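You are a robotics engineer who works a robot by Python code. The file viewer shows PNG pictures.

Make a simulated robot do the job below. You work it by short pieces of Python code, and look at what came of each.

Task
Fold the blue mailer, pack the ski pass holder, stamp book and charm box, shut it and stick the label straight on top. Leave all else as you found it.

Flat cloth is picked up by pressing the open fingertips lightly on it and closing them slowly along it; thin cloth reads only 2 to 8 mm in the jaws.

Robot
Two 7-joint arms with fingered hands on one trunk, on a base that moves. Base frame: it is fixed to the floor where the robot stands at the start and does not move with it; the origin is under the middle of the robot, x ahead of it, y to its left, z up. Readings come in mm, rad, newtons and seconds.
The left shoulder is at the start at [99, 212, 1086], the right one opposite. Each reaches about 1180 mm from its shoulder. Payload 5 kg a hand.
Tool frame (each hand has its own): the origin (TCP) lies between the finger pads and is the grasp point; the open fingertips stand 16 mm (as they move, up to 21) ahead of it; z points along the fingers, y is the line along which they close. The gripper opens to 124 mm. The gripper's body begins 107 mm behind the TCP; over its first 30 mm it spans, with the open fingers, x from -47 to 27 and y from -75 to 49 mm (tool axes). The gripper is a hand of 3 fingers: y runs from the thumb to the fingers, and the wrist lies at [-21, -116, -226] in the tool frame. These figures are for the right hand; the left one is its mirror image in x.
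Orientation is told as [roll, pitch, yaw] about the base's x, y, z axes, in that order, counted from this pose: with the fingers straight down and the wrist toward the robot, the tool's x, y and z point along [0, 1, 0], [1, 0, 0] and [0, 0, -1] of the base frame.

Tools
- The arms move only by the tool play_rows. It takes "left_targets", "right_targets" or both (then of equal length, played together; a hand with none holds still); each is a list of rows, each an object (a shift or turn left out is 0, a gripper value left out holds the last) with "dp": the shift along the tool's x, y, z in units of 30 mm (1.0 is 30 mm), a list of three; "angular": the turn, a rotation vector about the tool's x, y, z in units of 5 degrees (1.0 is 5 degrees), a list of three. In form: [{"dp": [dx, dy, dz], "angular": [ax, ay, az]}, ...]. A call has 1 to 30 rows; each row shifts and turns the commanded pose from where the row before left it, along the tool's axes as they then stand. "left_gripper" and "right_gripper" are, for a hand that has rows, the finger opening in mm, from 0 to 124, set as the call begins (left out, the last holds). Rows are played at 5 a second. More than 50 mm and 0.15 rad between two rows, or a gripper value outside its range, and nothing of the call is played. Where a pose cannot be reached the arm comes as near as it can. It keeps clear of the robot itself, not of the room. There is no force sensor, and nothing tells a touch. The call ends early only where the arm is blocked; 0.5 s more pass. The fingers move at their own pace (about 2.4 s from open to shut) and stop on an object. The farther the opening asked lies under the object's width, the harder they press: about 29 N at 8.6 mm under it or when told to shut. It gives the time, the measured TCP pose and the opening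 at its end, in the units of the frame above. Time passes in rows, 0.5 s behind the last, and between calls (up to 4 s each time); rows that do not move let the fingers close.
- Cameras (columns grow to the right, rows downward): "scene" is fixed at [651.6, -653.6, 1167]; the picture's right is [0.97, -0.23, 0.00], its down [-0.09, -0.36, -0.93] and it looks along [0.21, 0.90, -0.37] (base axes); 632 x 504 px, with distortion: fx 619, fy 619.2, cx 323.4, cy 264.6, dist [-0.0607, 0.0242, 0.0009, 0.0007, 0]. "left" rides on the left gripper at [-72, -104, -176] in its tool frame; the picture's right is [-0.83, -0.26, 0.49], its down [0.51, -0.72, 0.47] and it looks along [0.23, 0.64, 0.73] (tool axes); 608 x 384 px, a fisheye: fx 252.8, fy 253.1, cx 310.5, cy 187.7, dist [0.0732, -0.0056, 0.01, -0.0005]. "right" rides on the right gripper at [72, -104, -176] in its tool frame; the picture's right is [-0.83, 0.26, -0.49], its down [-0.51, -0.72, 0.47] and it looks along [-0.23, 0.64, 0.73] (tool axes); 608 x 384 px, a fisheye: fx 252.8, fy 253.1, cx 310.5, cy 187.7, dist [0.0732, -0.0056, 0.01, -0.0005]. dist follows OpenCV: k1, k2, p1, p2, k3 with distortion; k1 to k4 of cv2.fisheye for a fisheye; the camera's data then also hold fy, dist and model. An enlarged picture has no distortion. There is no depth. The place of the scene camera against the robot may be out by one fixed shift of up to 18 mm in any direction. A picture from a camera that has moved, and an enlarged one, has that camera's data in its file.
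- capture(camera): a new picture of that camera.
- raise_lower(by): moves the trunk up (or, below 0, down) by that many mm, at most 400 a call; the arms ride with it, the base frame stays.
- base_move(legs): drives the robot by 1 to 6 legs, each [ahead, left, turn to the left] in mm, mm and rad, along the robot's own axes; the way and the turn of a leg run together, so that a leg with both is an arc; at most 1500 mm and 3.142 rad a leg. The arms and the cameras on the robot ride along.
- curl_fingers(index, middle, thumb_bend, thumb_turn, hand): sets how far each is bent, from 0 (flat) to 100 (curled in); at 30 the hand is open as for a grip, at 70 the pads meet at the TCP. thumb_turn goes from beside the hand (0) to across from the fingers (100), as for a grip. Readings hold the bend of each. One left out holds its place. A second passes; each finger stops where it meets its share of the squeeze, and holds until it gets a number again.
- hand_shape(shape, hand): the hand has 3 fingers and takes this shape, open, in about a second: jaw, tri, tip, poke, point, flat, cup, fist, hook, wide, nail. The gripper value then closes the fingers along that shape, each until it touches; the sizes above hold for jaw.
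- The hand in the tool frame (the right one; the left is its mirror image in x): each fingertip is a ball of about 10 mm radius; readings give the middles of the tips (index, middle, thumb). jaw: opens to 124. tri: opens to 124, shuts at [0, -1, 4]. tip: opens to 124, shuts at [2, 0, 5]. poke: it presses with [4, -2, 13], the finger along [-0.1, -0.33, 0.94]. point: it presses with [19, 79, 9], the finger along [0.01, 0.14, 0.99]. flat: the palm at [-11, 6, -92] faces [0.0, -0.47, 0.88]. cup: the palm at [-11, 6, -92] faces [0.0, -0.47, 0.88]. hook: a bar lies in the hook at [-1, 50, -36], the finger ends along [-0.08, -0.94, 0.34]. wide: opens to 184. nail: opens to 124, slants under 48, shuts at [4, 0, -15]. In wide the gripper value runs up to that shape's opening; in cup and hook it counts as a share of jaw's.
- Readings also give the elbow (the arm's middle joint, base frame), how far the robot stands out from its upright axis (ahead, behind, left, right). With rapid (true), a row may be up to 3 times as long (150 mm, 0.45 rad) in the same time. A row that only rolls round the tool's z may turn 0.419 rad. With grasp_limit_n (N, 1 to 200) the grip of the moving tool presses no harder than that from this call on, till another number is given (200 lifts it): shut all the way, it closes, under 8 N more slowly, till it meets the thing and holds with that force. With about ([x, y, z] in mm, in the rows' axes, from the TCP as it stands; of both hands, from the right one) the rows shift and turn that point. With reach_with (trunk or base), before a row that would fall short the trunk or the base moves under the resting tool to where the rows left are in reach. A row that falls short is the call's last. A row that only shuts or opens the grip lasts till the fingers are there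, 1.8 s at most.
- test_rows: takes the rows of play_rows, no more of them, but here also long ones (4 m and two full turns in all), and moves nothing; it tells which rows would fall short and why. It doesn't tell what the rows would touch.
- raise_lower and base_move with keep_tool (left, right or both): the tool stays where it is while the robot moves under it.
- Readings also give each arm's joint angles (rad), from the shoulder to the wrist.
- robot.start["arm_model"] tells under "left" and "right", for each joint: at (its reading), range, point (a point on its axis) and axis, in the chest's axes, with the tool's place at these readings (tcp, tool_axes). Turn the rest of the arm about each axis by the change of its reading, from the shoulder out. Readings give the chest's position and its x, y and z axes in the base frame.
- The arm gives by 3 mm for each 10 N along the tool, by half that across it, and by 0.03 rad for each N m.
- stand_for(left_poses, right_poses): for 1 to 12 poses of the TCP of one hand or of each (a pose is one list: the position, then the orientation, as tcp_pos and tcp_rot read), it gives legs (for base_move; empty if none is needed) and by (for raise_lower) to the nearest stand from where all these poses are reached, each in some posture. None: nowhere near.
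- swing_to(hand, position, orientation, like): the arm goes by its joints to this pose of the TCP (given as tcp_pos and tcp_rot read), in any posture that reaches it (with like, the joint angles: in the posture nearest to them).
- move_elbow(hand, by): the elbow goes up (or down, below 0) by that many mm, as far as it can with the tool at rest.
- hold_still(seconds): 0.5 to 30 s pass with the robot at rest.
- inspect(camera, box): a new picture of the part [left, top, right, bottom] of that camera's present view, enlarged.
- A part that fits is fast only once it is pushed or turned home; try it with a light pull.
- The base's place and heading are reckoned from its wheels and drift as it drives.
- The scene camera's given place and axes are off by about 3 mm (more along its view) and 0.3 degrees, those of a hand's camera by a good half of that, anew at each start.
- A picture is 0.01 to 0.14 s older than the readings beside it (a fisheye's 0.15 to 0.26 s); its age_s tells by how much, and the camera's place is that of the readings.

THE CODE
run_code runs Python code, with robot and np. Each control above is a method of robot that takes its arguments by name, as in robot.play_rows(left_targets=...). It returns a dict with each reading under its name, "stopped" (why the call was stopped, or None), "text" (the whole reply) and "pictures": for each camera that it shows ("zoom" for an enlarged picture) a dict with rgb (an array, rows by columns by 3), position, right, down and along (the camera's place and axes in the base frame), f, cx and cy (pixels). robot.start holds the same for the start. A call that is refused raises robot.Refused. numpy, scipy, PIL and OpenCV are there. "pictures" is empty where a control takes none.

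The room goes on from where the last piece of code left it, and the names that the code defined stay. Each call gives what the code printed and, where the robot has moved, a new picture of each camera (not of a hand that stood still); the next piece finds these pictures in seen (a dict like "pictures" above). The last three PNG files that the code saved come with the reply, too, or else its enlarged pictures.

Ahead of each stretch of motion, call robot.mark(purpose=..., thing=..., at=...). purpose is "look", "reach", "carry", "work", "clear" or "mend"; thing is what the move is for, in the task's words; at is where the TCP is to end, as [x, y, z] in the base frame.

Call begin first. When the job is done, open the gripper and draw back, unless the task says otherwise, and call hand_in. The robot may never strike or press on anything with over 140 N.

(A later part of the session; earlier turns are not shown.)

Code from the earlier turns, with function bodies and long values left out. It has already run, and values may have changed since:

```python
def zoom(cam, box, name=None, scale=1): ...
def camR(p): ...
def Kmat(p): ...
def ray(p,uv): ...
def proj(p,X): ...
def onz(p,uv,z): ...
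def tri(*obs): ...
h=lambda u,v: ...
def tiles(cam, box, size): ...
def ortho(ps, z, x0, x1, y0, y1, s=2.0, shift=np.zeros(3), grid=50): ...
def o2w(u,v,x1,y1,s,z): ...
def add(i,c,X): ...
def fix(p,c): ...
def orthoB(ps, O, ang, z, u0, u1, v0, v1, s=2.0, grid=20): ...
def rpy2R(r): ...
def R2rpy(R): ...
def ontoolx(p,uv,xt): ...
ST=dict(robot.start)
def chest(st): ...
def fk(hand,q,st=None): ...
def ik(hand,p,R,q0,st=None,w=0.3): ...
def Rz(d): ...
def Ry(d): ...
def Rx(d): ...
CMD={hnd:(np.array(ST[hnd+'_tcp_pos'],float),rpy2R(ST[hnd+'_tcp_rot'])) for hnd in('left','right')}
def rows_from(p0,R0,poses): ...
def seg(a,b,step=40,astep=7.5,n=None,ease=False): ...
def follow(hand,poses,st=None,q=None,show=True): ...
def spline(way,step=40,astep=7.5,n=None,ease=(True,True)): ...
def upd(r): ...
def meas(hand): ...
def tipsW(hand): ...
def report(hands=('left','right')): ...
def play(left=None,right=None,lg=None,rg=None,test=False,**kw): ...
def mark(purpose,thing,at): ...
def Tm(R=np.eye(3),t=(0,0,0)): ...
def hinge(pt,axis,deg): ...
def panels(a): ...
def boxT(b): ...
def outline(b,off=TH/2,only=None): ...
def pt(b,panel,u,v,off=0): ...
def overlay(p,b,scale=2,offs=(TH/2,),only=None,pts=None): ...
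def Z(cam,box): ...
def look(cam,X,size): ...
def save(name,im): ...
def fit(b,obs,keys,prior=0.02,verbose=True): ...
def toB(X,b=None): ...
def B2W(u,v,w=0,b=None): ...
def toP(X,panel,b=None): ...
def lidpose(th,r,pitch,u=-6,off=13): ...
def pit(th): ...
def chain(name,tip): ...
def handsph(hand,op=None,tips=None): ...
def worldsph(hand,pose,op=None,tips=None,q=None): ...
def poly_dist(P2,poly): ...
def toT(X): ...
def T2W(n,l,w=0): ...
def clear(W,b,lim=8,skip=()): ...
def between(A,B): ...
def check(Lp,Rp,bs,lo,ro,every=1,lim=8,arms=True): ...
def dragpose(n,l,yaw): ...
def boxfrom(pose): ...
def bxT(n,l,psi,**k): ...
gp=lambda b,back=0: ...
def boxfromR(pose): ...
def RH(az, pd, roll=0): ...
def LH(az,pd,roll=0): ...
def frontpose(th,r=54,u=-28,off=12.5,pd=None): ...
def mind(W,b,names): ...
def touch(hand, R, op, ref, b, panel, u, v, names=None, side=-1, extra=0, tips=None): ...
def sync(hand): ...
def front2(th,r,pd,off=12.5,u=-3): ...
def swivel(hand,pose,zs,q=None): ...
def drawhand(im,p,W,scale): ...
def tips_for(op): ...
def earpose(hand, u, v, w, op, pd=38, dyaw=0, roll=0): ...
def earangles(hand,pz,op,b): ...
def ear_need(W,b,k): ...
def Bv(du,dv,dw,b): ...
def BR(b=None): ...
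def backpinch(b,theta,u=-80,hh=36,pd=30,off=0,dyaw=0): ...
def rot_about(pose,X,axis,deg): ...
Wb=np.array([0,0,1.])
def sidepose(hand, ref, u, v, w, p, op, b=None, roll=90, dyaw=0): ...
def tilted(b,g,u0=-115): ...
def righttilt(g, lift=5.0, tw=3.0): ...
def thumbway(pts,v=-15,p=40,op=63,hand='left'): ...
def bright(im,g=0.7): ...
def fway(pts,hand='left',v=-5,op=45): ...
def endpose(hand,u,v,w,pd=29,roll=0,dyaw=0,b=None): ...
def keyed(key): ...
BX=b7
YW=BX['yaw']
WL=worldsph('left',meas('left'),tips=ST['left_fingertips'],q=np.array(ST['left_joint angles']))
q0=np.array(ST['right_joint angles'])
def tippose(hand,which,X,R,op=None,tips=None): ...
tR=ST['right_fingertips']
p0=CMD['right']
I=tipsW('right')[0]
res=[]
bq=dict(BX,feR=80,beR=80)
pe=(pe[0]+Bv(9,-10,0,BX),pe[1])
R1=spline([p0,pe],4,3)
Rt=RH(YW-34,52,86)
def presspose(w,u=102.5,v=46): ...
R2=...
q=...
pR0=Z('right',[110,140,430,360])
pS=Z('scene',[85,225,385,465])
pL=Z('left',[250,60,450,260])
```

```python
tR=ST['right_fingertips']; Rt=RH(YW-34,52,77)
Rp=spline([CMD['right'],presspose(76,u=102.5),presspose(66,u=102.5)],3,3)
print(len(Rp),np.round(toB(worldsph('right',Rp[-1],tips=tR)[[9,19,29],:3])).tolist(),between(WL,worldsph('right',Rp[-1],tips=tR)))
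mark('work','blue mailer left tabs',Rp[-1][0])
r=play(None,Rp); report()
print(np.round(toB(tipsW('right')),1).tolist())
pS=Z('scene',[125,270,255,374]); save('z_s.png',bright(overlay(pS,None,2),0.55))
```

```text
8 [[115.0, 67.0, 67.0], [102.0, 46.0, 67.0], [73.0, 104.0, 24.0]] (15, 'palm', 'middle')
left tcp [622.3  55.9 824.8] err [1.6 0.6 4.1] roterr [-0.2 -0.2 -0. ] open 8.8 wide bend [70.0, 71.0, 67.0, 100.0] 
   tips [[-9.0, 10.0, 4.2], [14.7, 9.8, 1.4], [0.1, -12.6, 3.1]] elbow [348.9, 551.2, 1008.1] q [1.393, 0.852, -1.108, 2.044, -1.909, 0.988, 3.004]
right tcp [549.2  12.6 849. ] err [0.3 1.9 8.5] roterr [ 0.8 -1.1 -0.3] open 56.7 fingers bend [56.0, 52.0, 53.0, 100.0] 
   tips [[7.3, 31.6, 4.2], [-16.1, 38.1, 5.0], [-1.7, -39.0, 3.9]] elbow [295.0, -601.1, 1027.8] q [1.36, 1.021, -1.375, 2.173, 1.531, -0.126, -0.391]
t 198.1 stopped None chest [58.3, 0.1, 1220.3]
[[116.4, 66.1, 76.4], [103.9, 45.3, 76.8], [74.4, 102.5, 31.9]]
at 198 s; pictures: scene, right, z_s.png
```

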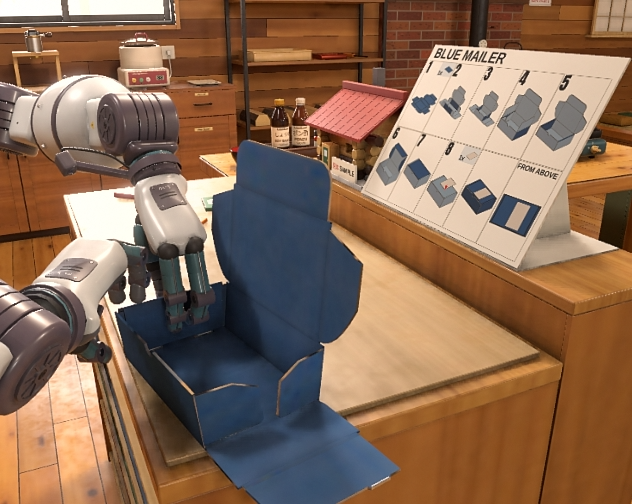

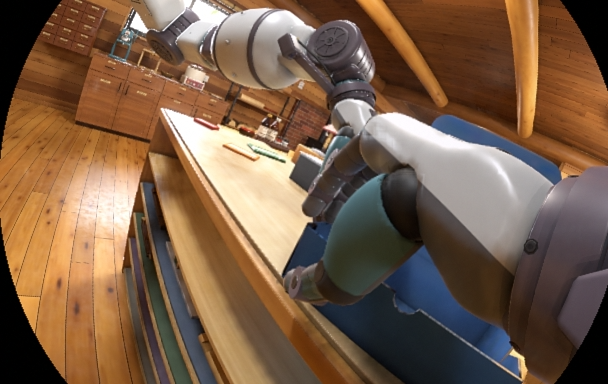

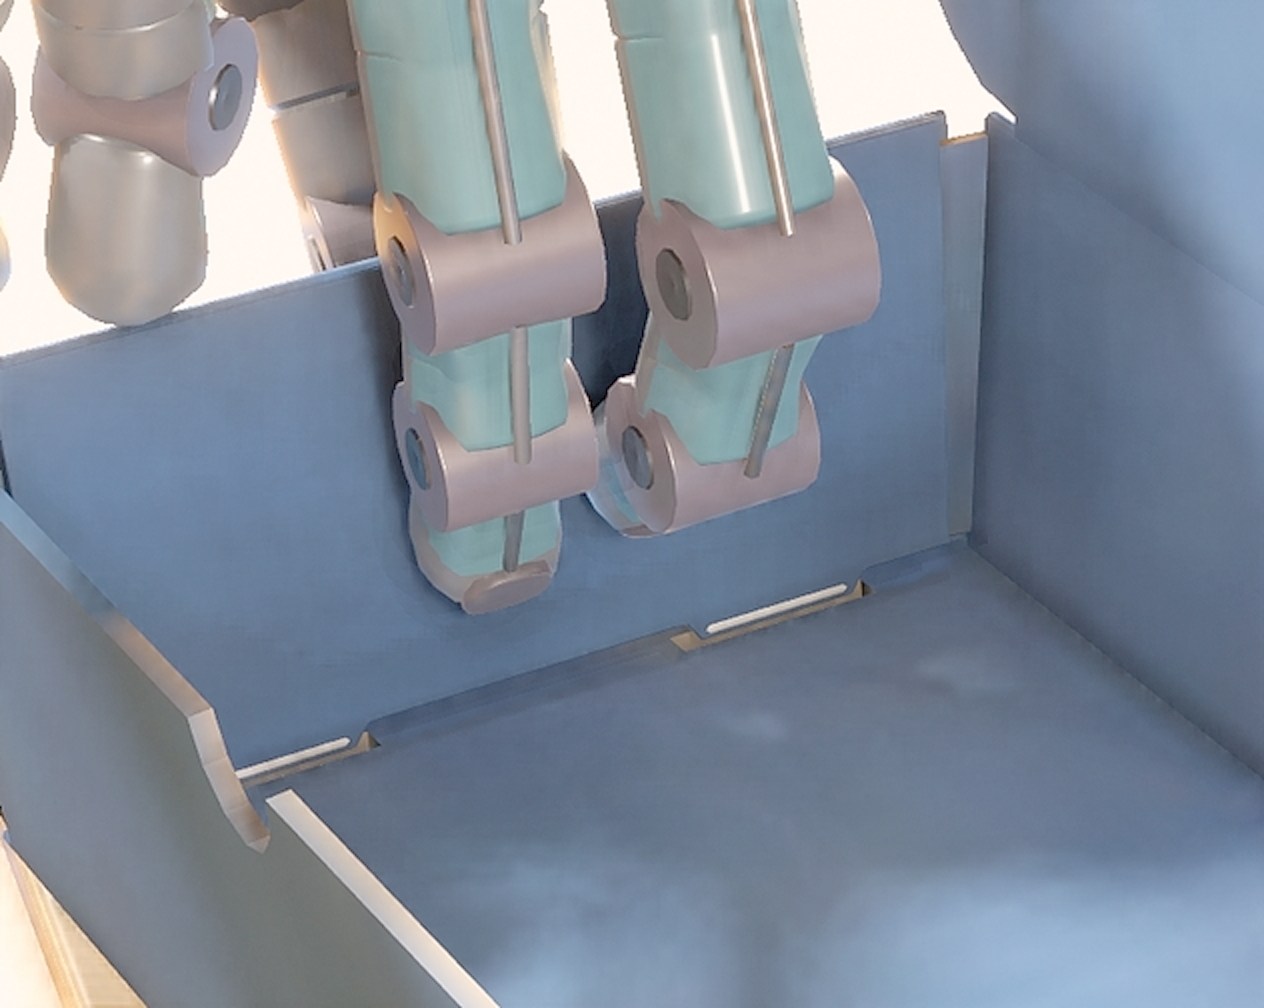

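```python
import inspect as _i
print(BX)
report()
```

```text
{'x': 660.1834230571775, 'y': -42.51187123660451, 'z': 791.2, 'yaw': 112.4278692329782, 'back': 83.98520959390602, 'lid': 0.18980030147348104, 'tuck': 0, 'front': 84.9243650263216, 'feL': 92.74914146758677, 'feR': 148.55662482994893, 'beL': 92.85498961589965, 'beR': 132.21055991415494, 'oL': 90.44500853983524, 'sL': 68, 'iL': 110, 'rx': 0, 'ry': 0}
left tcp [622.3  55.9 824.8] err [1.6 0.6 4.1] roterr [-0.2 -0.2 -0. ] open 8.8 wide bend [70.0, 71.0, 67.0, 100.0] 
   tips [[-9.0, 10.0, 4.2], [14.7, 9.8, 1.4], [0.1, -12.6, 3.1]] elbow [348.9, 551.2, 1008.1] q [1.393, 0.852, -1.108, 2.044, -1.909, 0.988, 3.004]
right tcp [549.2  12.6 849. ] err [0.3 1.9 8.5] roterr [ 0.8 -1.1 -0.3] open 56.7 fingers bend [56.0, 52.0, 53.0, 100.0] 
   tips [[7.3, 31.6, 4.2], [-16.1, 38.1, 5.0], [-1.7, -39.0, 3.9]] elbow [295.0, -601.1, 1027.8] q [1.36, 1.021, -1.375, 2.173, 1.531, -0.126, -0.391]
t 198.1 stopped None chest [58.3, 0.1, 1220.3]
at 198 s; pictures: none, as the robot has not moved
```

```python
ps={c:fix(robot.capture(camera=c)['pictures'][c],c) for c in ('scene','left','right')}
import PIL.Image as I
def up(im,s): return np.array(I.fromarray(im).resize((int(im.shape[1]*s),int(im.shape[0]*s)),I.LANCZOS))
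save('a.png',up(ps['scene']['rgb'],2)); save('b.png',up(ps['left']['rgb'],2)); save('c.png',up(ps['right']['rgb'],2))
```

```text
at 198 s; pictures: a.png, b.png, c.png
```

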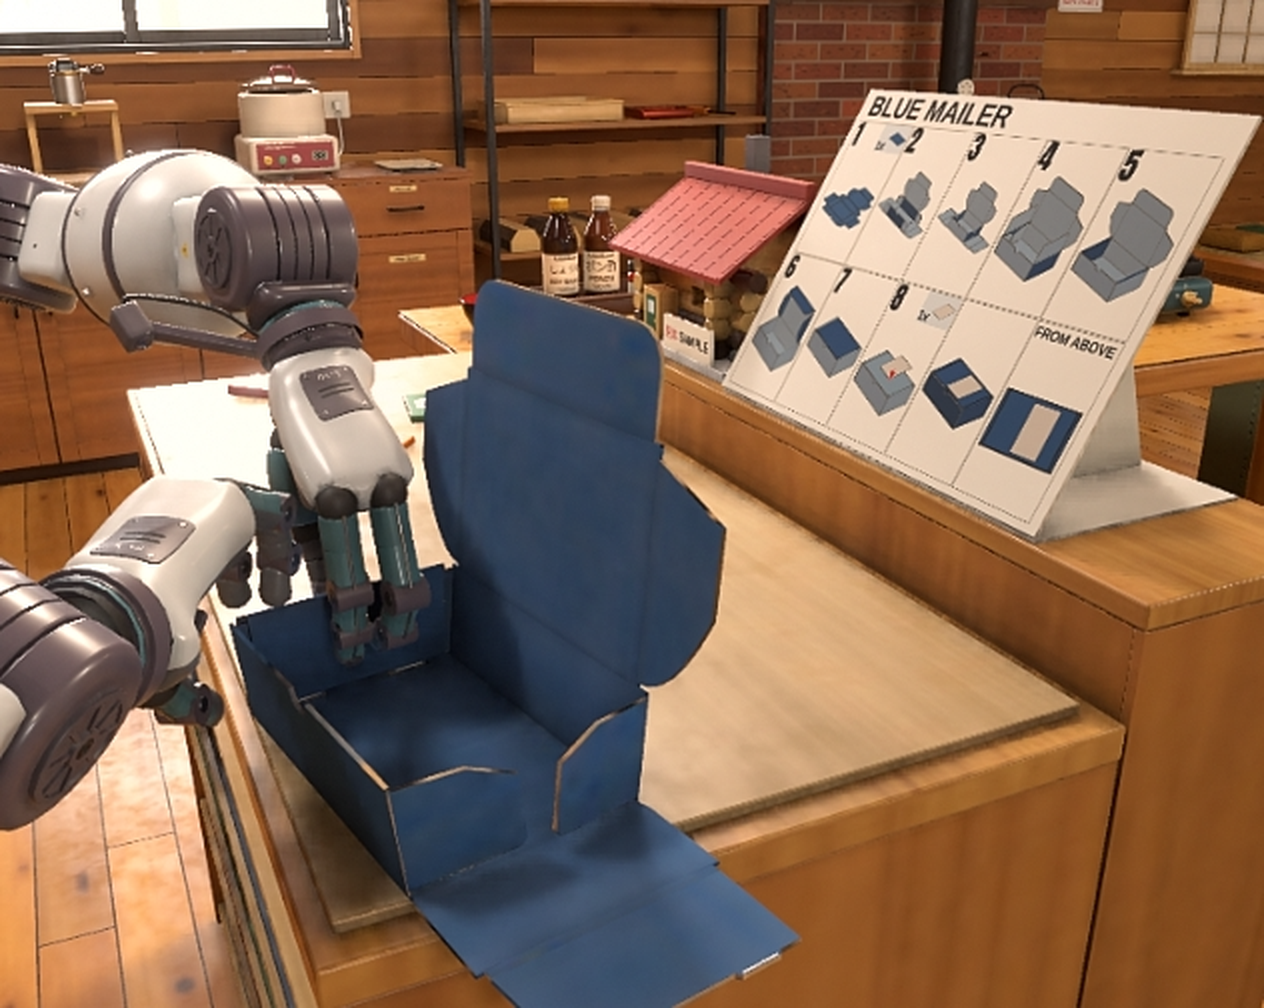

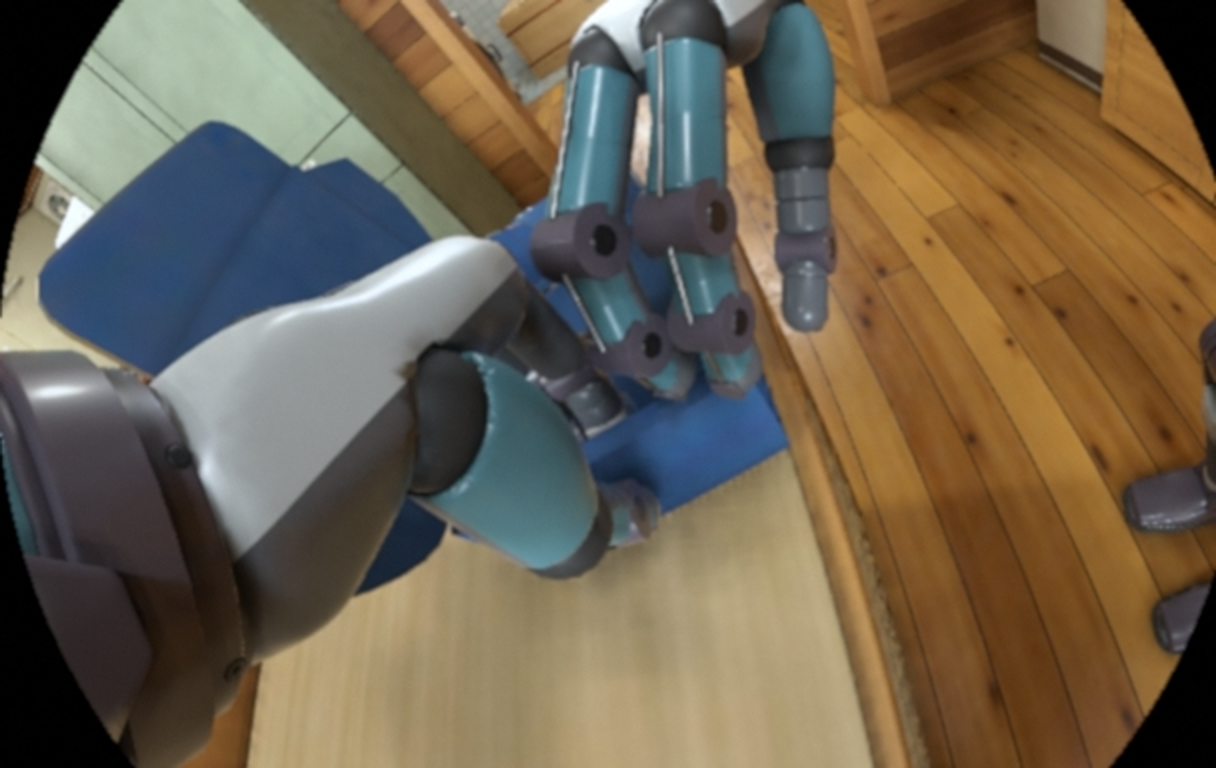

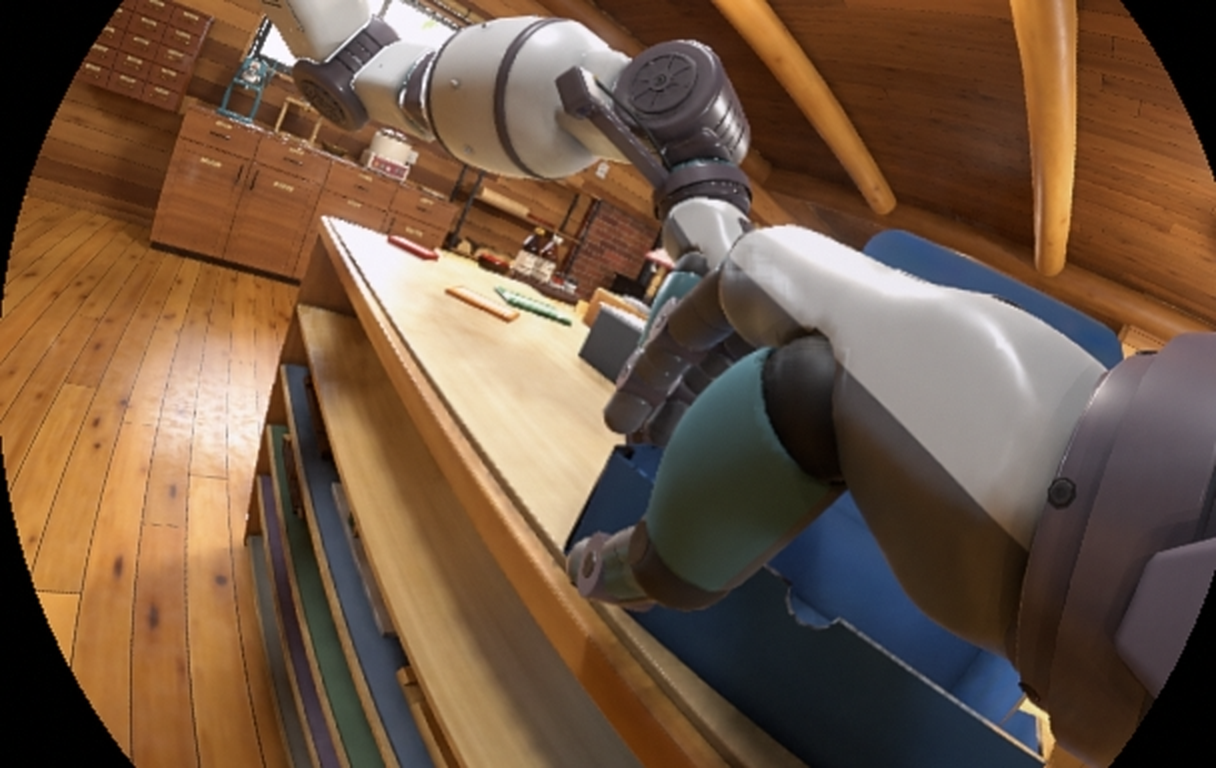

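```python
z1=look('scene',B2W(101,0,5),100); z2=look('scene',B2W(101,0,65),130); z3=look('scene',B2W(101,35,3),40)
save('a.png',up(bright(z1['rgb'],2.2),2)); save('b.png',up(bright(z2['rgb'],1.8),2)); save('c.png',up(bright(z3['rgb'],2.2),2))
print(z1['rgb'].shape)
```

```text
(504, 632, 3)
at 198 s; pictures: a.png, b.png, c.png
```

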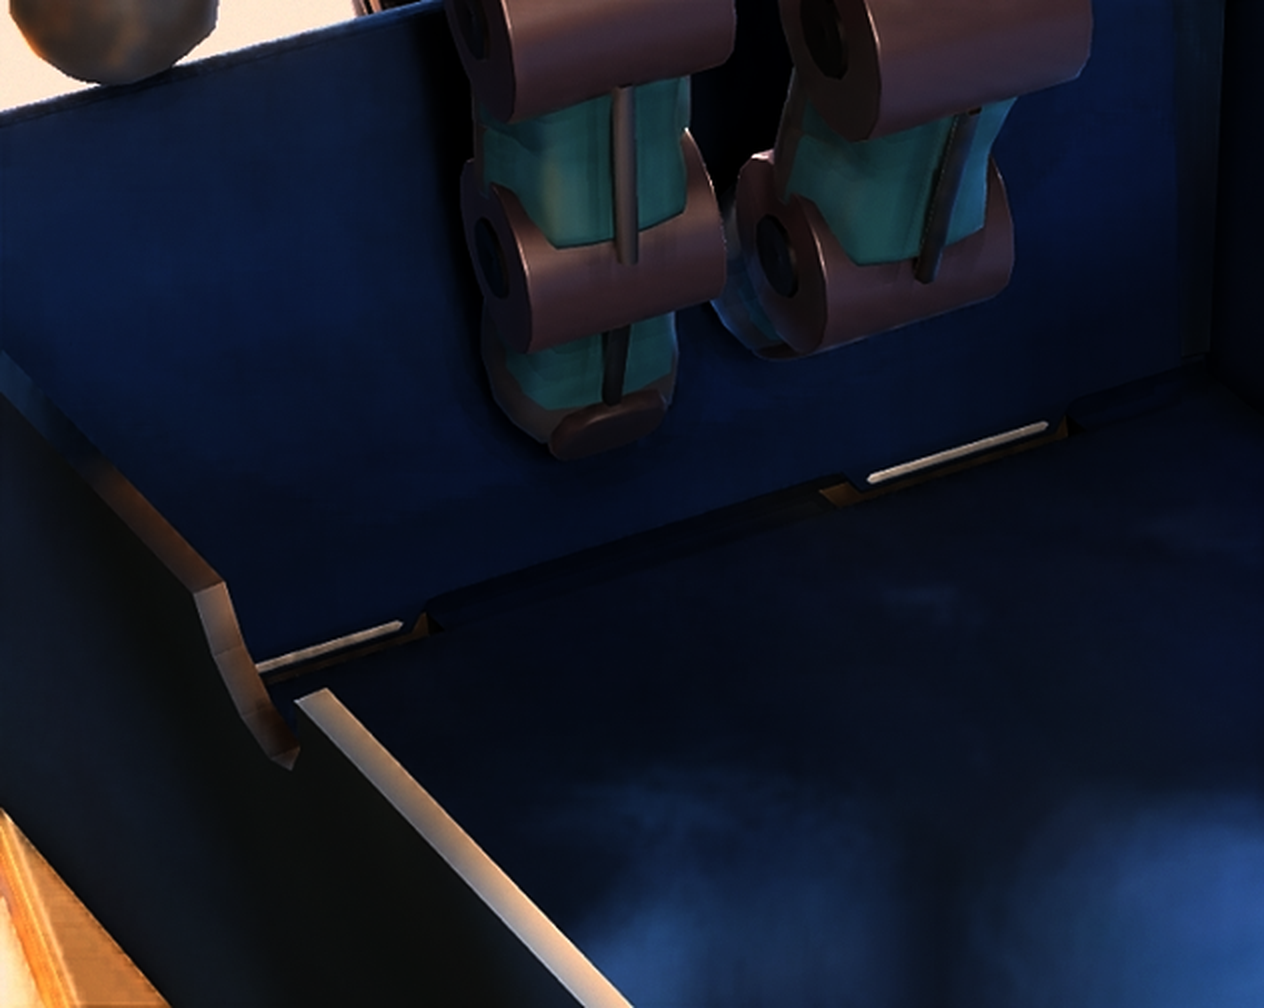

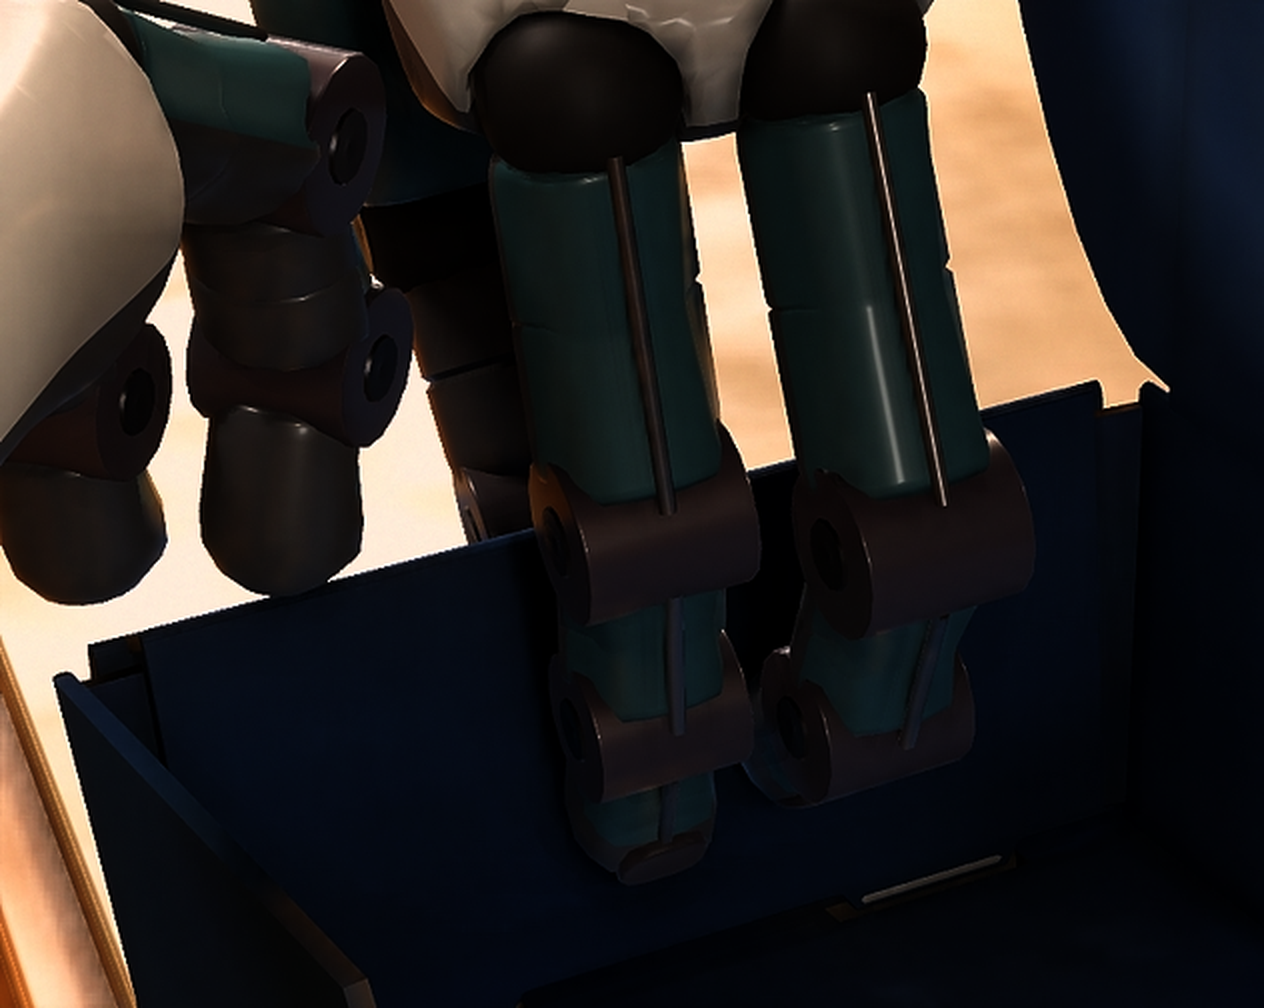

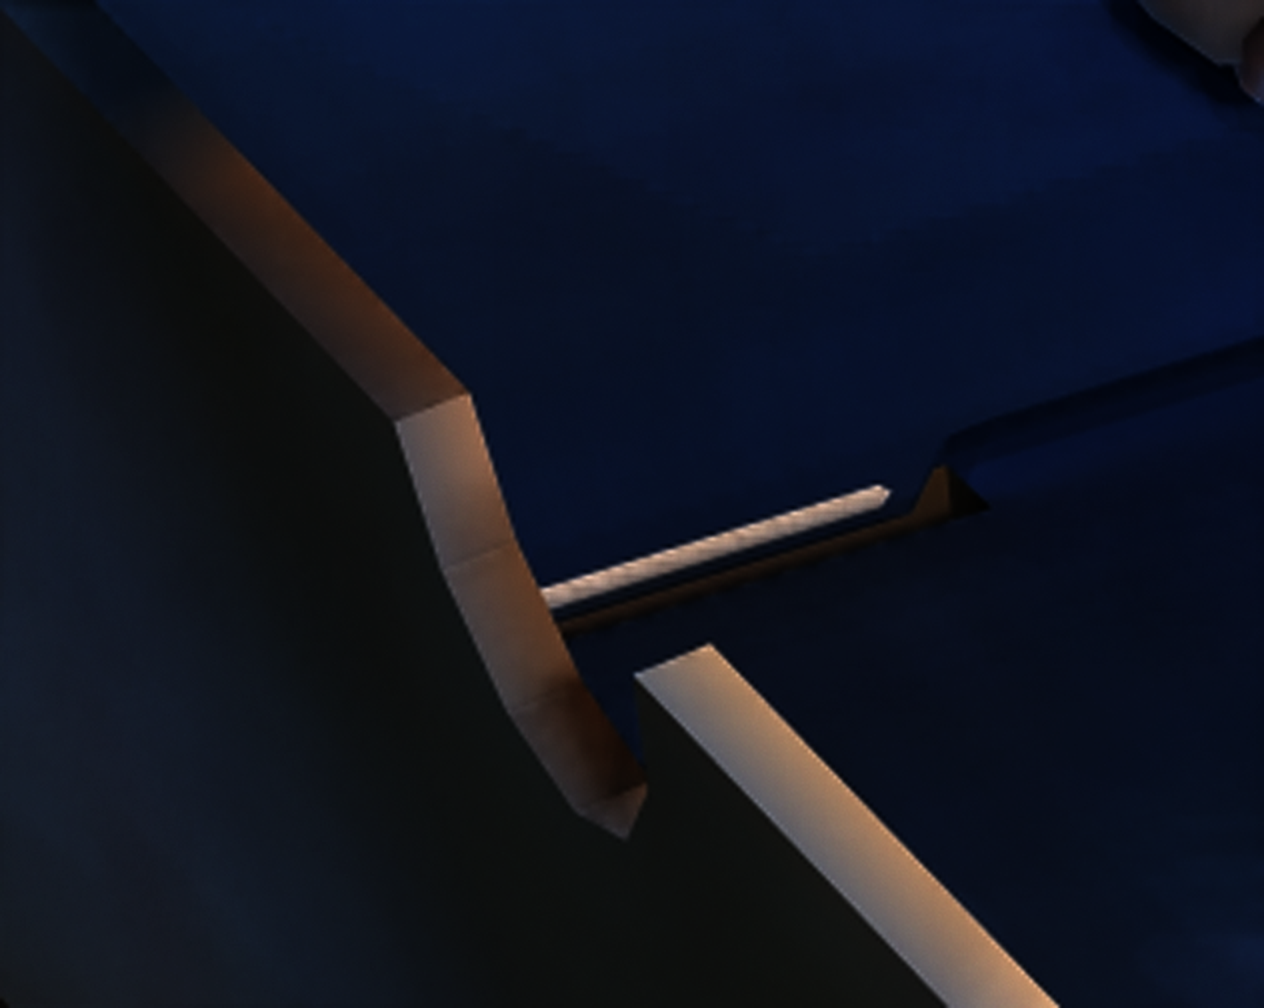

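```python
mark('work','blue mailer: press the left inner wall down into its slots',CMD['left'][0])
r=play(left=[CMD['left']]*4,lg=0,grasp_limit_n=12)
report()
print(toB(tipsW('right')[1],BX), [toB(x,BX) for x in tipsW('left')])
z1=look('scene',B2W(101,0,5),100); z2=look('scene',B2W(101,0,65),130)
save('a.png',up(bright(z1['rgb'],2.2),2)); save('b.png',up(bright(z2['rgb'],1.8),2))
```

```text
left tcp [621.2  55.3 824.2] err [0.5 0.  3.5] roterr [-0.2 -0.2 -0. ] open 9.7 wide bend [70.0, 70.0, 67.0, 100.0] 
   tips [[-8.7, 11.3, 4.8], [16.0, 11.8, 2.1], [-0.9, -14.6, 3.5]] elbow [348.9, 551.2, 1008.1] q [1.391, 0.853, -1.108, 2.046, -1.913, 0.988, 3.005]
right tcp [549.1  11.  848.2] err [0.2 0.3 7.7] roterr [ 0.8 -1.  -0.2] open 56.7 fingers bend [56.0, 52.0, 53.0, 100.0] 
   tips [[7.3, 31.6, 4.2], [-16.1, 38.1, 5.0], [-1.7, -39.0, 3.9]] elbow [295.0, -601.1, 1027.8] q [1.36, 1.019, -1.377, 2.173, 1.534, -0.127, -0.393]
t 199.4 stopped None chest [58.2, 0.2, 1220.2]
[[102.5  46.   75.9]] [array([[93.7,  7.4, 30.2]]), array([[ 93.4, -17.3,  33. ]]), array([[119.7,  -0.3,  30.1]])]
at 199 s; pictures: scene, a.png, b.png
```

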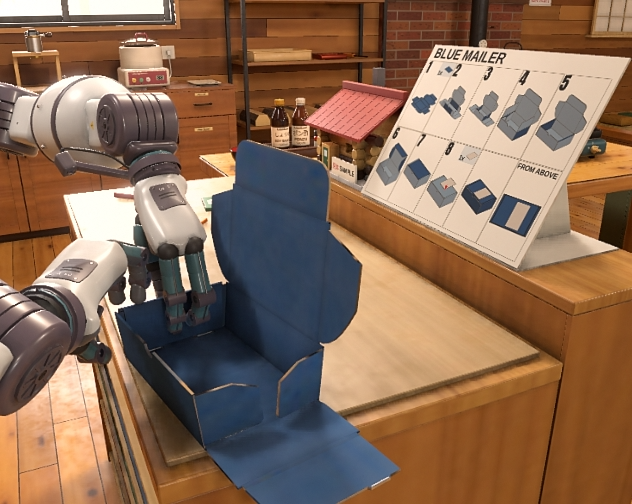

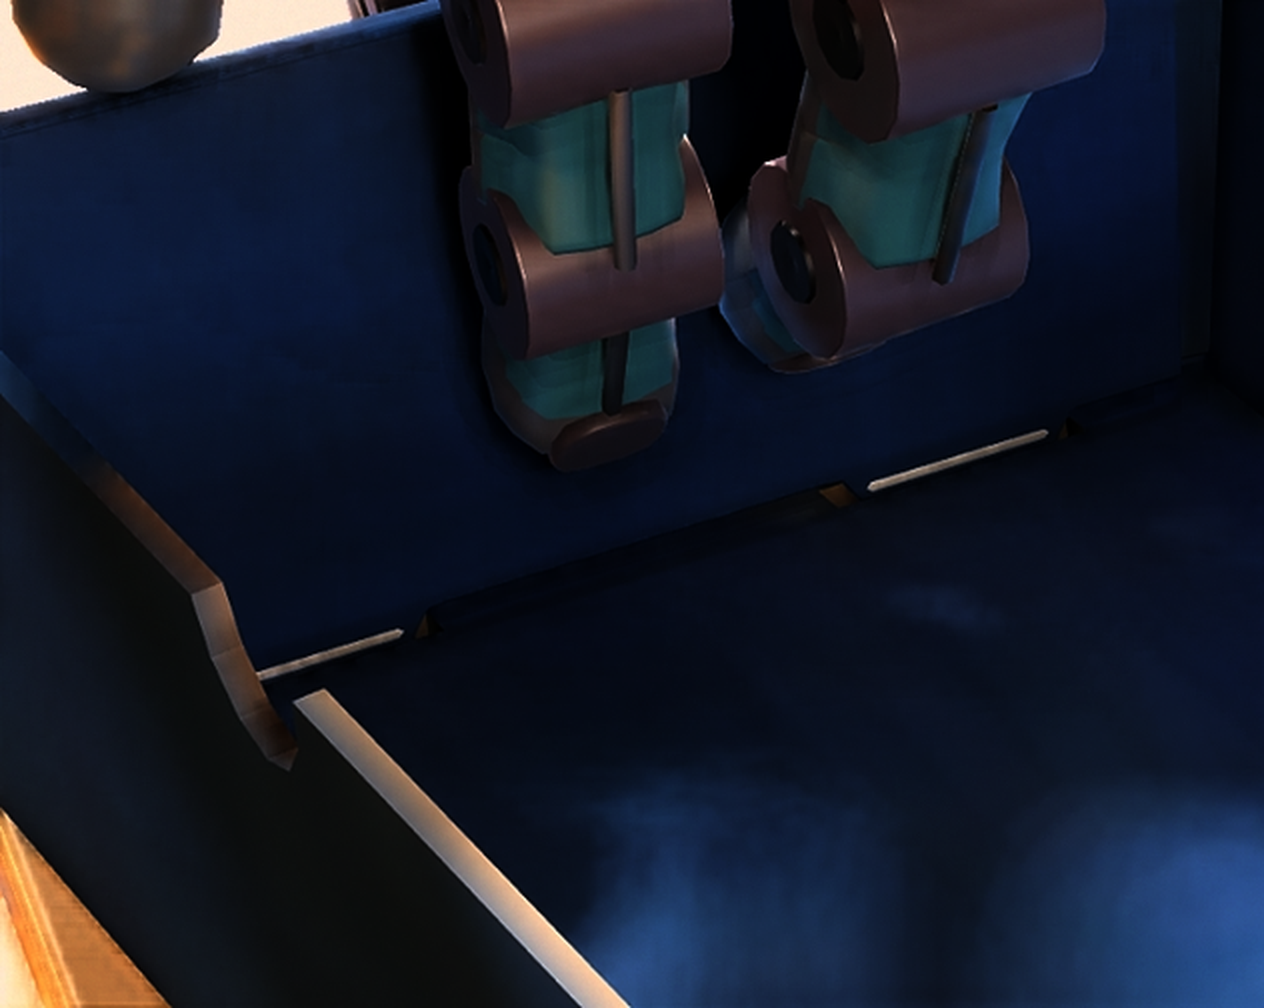

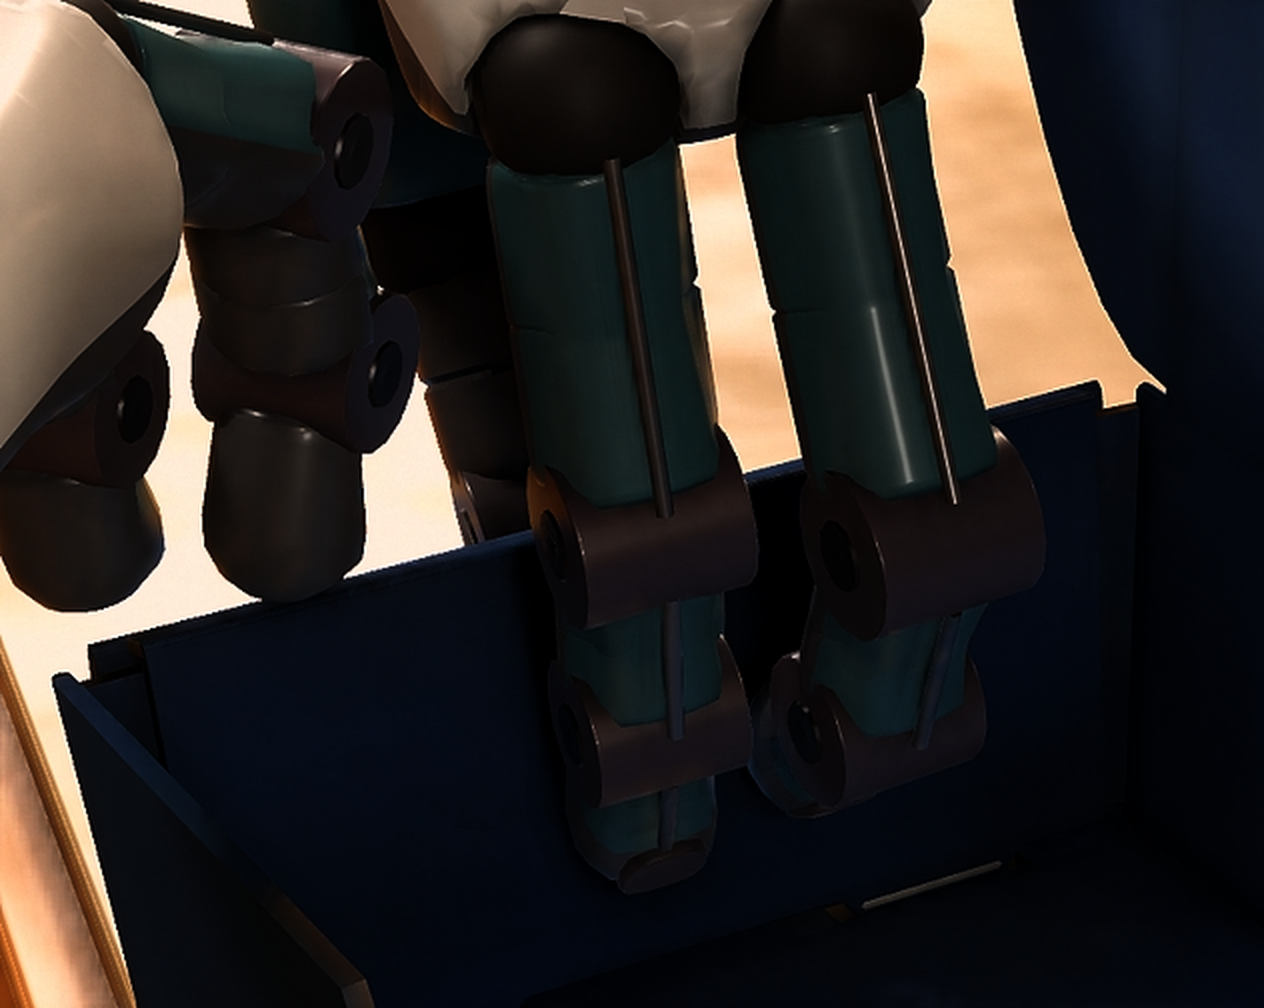

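```python
mark('work','blue mailer: press the left inner wall down into its slots',presspose(62)[0])
r=play(right=[presspose(64.5),presspose(63),presspose(62),presspose(62)])
report()
print(toB(tipsW('right')[1],BX), [toB(x,BX) for x in tipsW('left')])
z1=look('scene',B2W(101,0,5),100); z2=look('scene',B2W(101,0,65),130)
save('a.png',up(bright(z1['rgb'],2.2),2)); save('b.png',up(bright(z2['rgb'],1.8),2))
```

```text
left tcp [621.2  55.2 823.8] err [ 0.5 -0.1  3.1] roterr [-0.3 -0.3 -0. ] open 10.4 wide bend [70.0, 70.0, 67.0, 100.0] 
   tips [[-8.7, 11.3, 4.8], [16.0, 11.8, 2.1], [-0.9, -14.6, 3.5]] elbow [348.9, 551.2, 1008.1] q [1.391, 0.853, -1.108, 2.046, -1.913, 0.988, 3.005]
right tcp [550.   11.8 846.6] err [ 1.1  1.1 10.1] roterr [ 0.9 -1.3 -0.4] open 56.7 fingers bend [56.0, 52.0, 53.0, 100.0] 
   tips [[7.3, 31.6, 4.2], [-16.0, 38.7, 3.1], [-1.7, -39.0, 3.9]] elbow [290.4, -603.7, 1026.4] q [1.354, 1.019, -1.377, 2.169, 1.543, -0.12, -0.41]
t 200.8 stopped None chest [58.2, -0.0, 1220.3]
[[102.2  45.4  76.4]] [array([[93.6,  7.4, 29.9]]), array([[ 93.3, -17.3,  32.7]]), array([[119.6,  -0.3,  29.6]])]
at 201 s; pictures: scene, a.png, b.png
```

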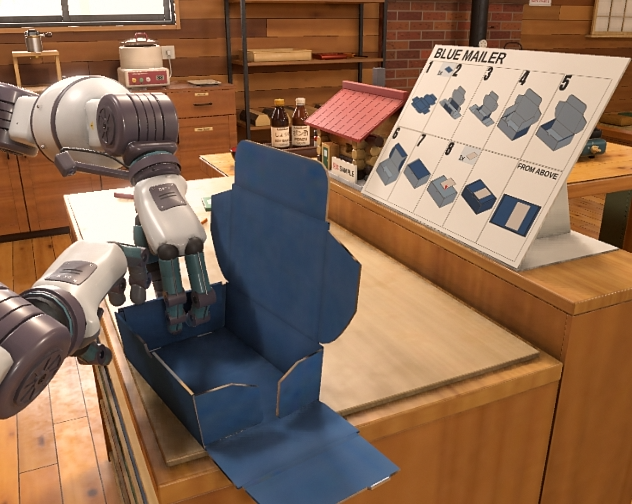

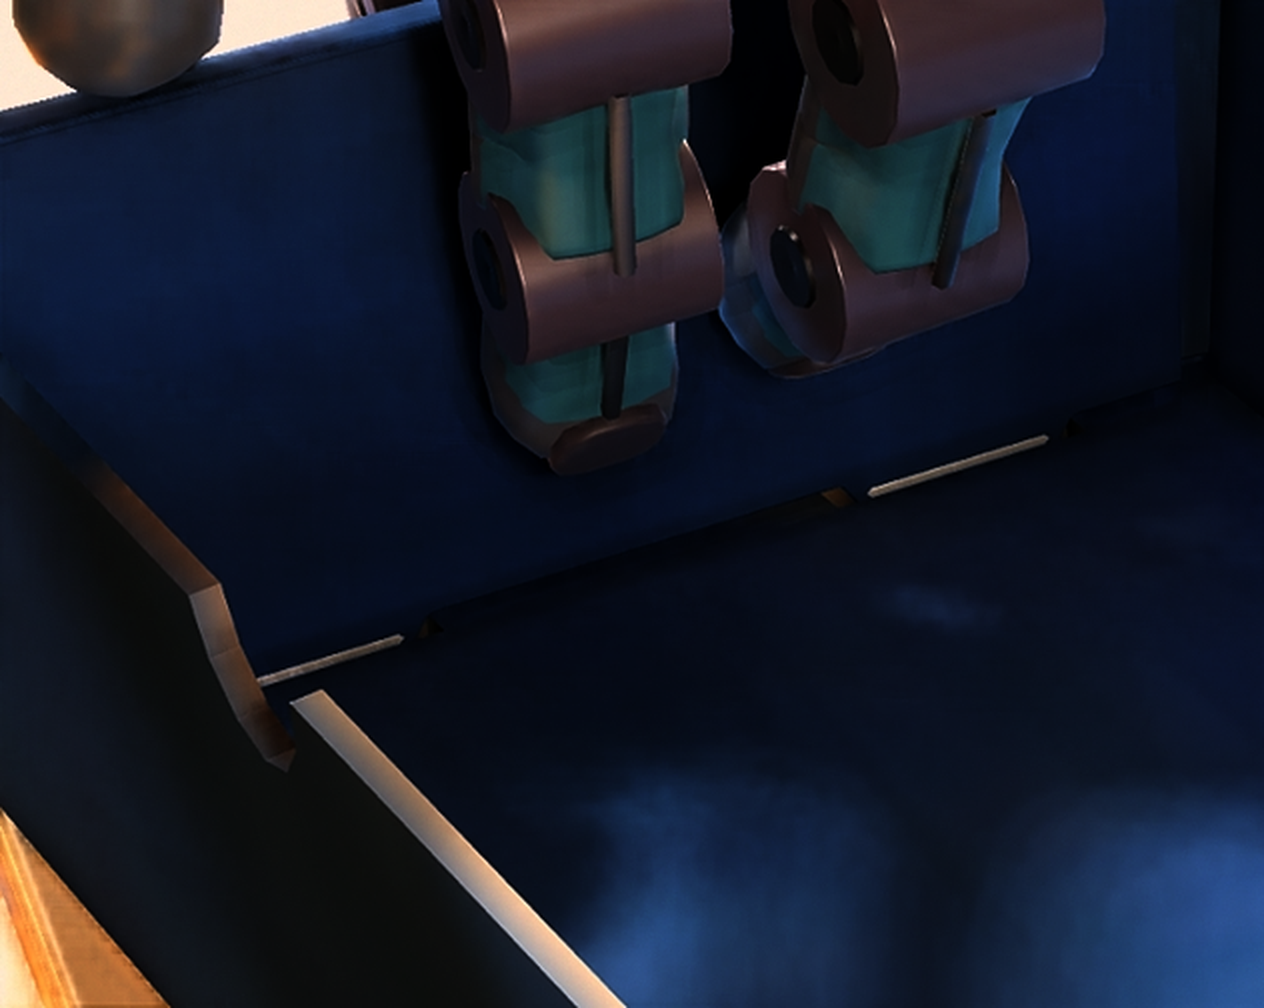

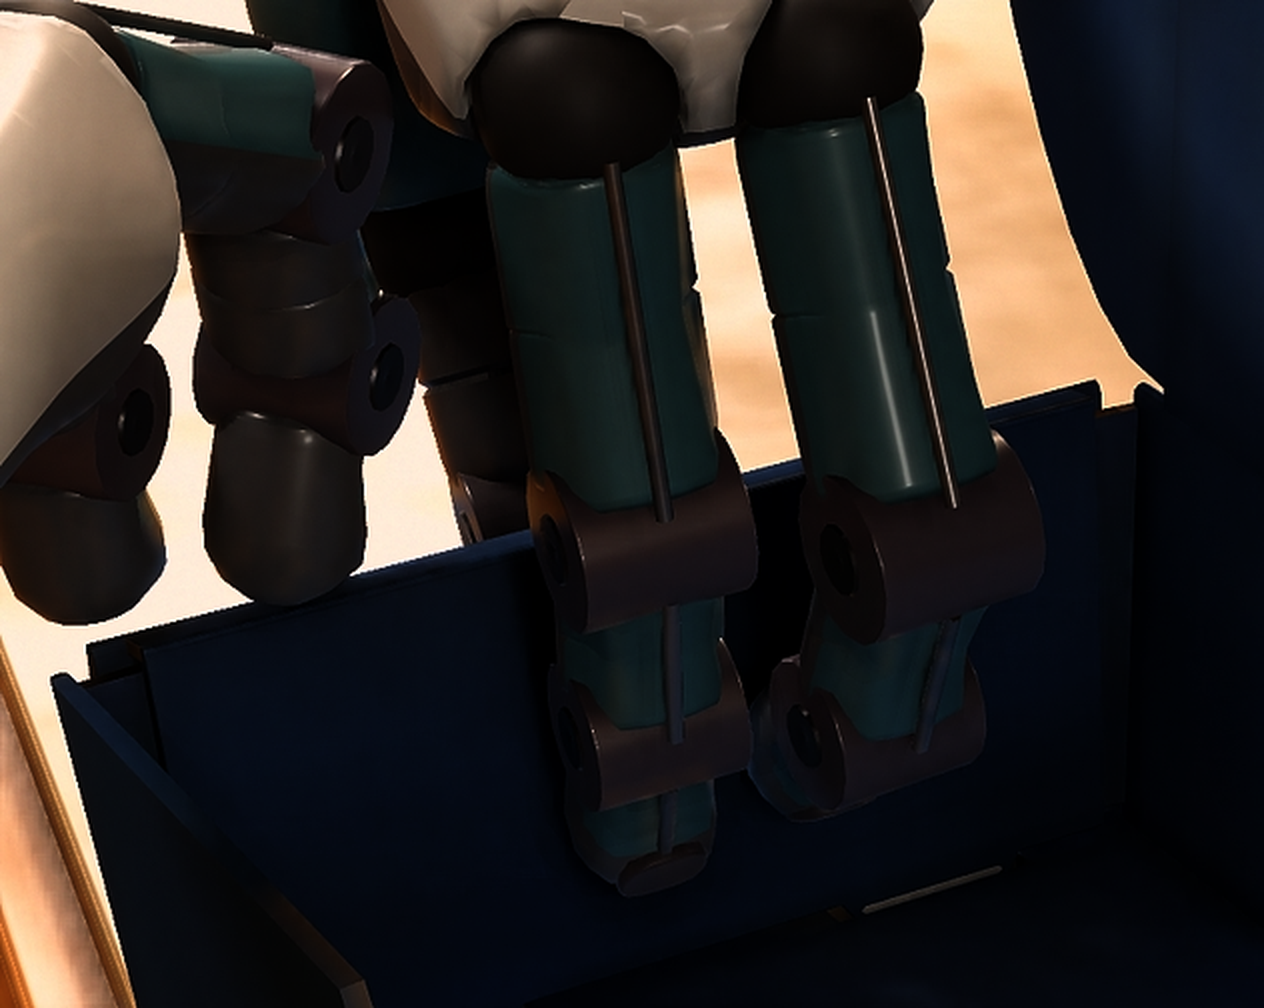

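```python
z3=look('scene',B2W(101,-35,1),45); z4=look('scene',B2W(101,20,1),45); z5=look('scene',B2W(103,-58,62),45)
save('a.png',up(bright(z3['rgb'],3),2)); save('b.png',up(bright(z4['rgb'],3),2)); save('c.png',up(bright(z5['rgb'],2.5),2))
print(ST['text'])
```

```text
time: 200.8
left_tcp_pos: [621.2, 55.2, 823.8]
left_tcp_rot: [0.003, -0.06, -1.176]
left_opening: 10.4
left_shape: wide
left_bend: [70.0, 70.0, 67.0, 100.0]
left_fingertips: [[-8.7, 11.3, 4.8], [16.0, 11.8, 2.1], [-0.9, -14.6, 3.5]]
left_joint angles: [1.391, 0.853, -1.108, 2.046, -1.913, 0.988, 3.005]
left_elbow: [348.9, 551.2, 1008.1]
right_tcp_pos: [550.0, 11.8, 846.6]
right_tcp_rot: [0.157, -0.668, 1.088]
right_opening: 56.7
right_shape: fingers
right_bend: [56.0, 52.0, 53.0, 100.0]
right_fingertips: [[7.3, 31.6, 4.2], [-16.0, 38.7, 3.1], [-1.7, -39.0, 3.9]]
right_joint angles: [1.354, 1.019, -1.377, 2.169, 1.543, -0.12, -0.41]
right_elbow: [290.4, -603.7, 1026.4]
right joints allow a turn about the tool's z of: [0.0, 0.0]
trunk travel left (down, up): [-405.0, 158.0]
robot x, y, heading: [0.3, -2.5, 0.002]
stands out: [672.0, 270.0, 640.0, 682.0]
chest position: [58.2, -0.0, 1220.3]
chest axes: [[0.8721, 0.0, -0.4894], [-0.0001, 1.0, 0.0], [0.4894, 0.0001, 0.8721]]
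at 201 s; pictures: a.png, b.png, c.png
```

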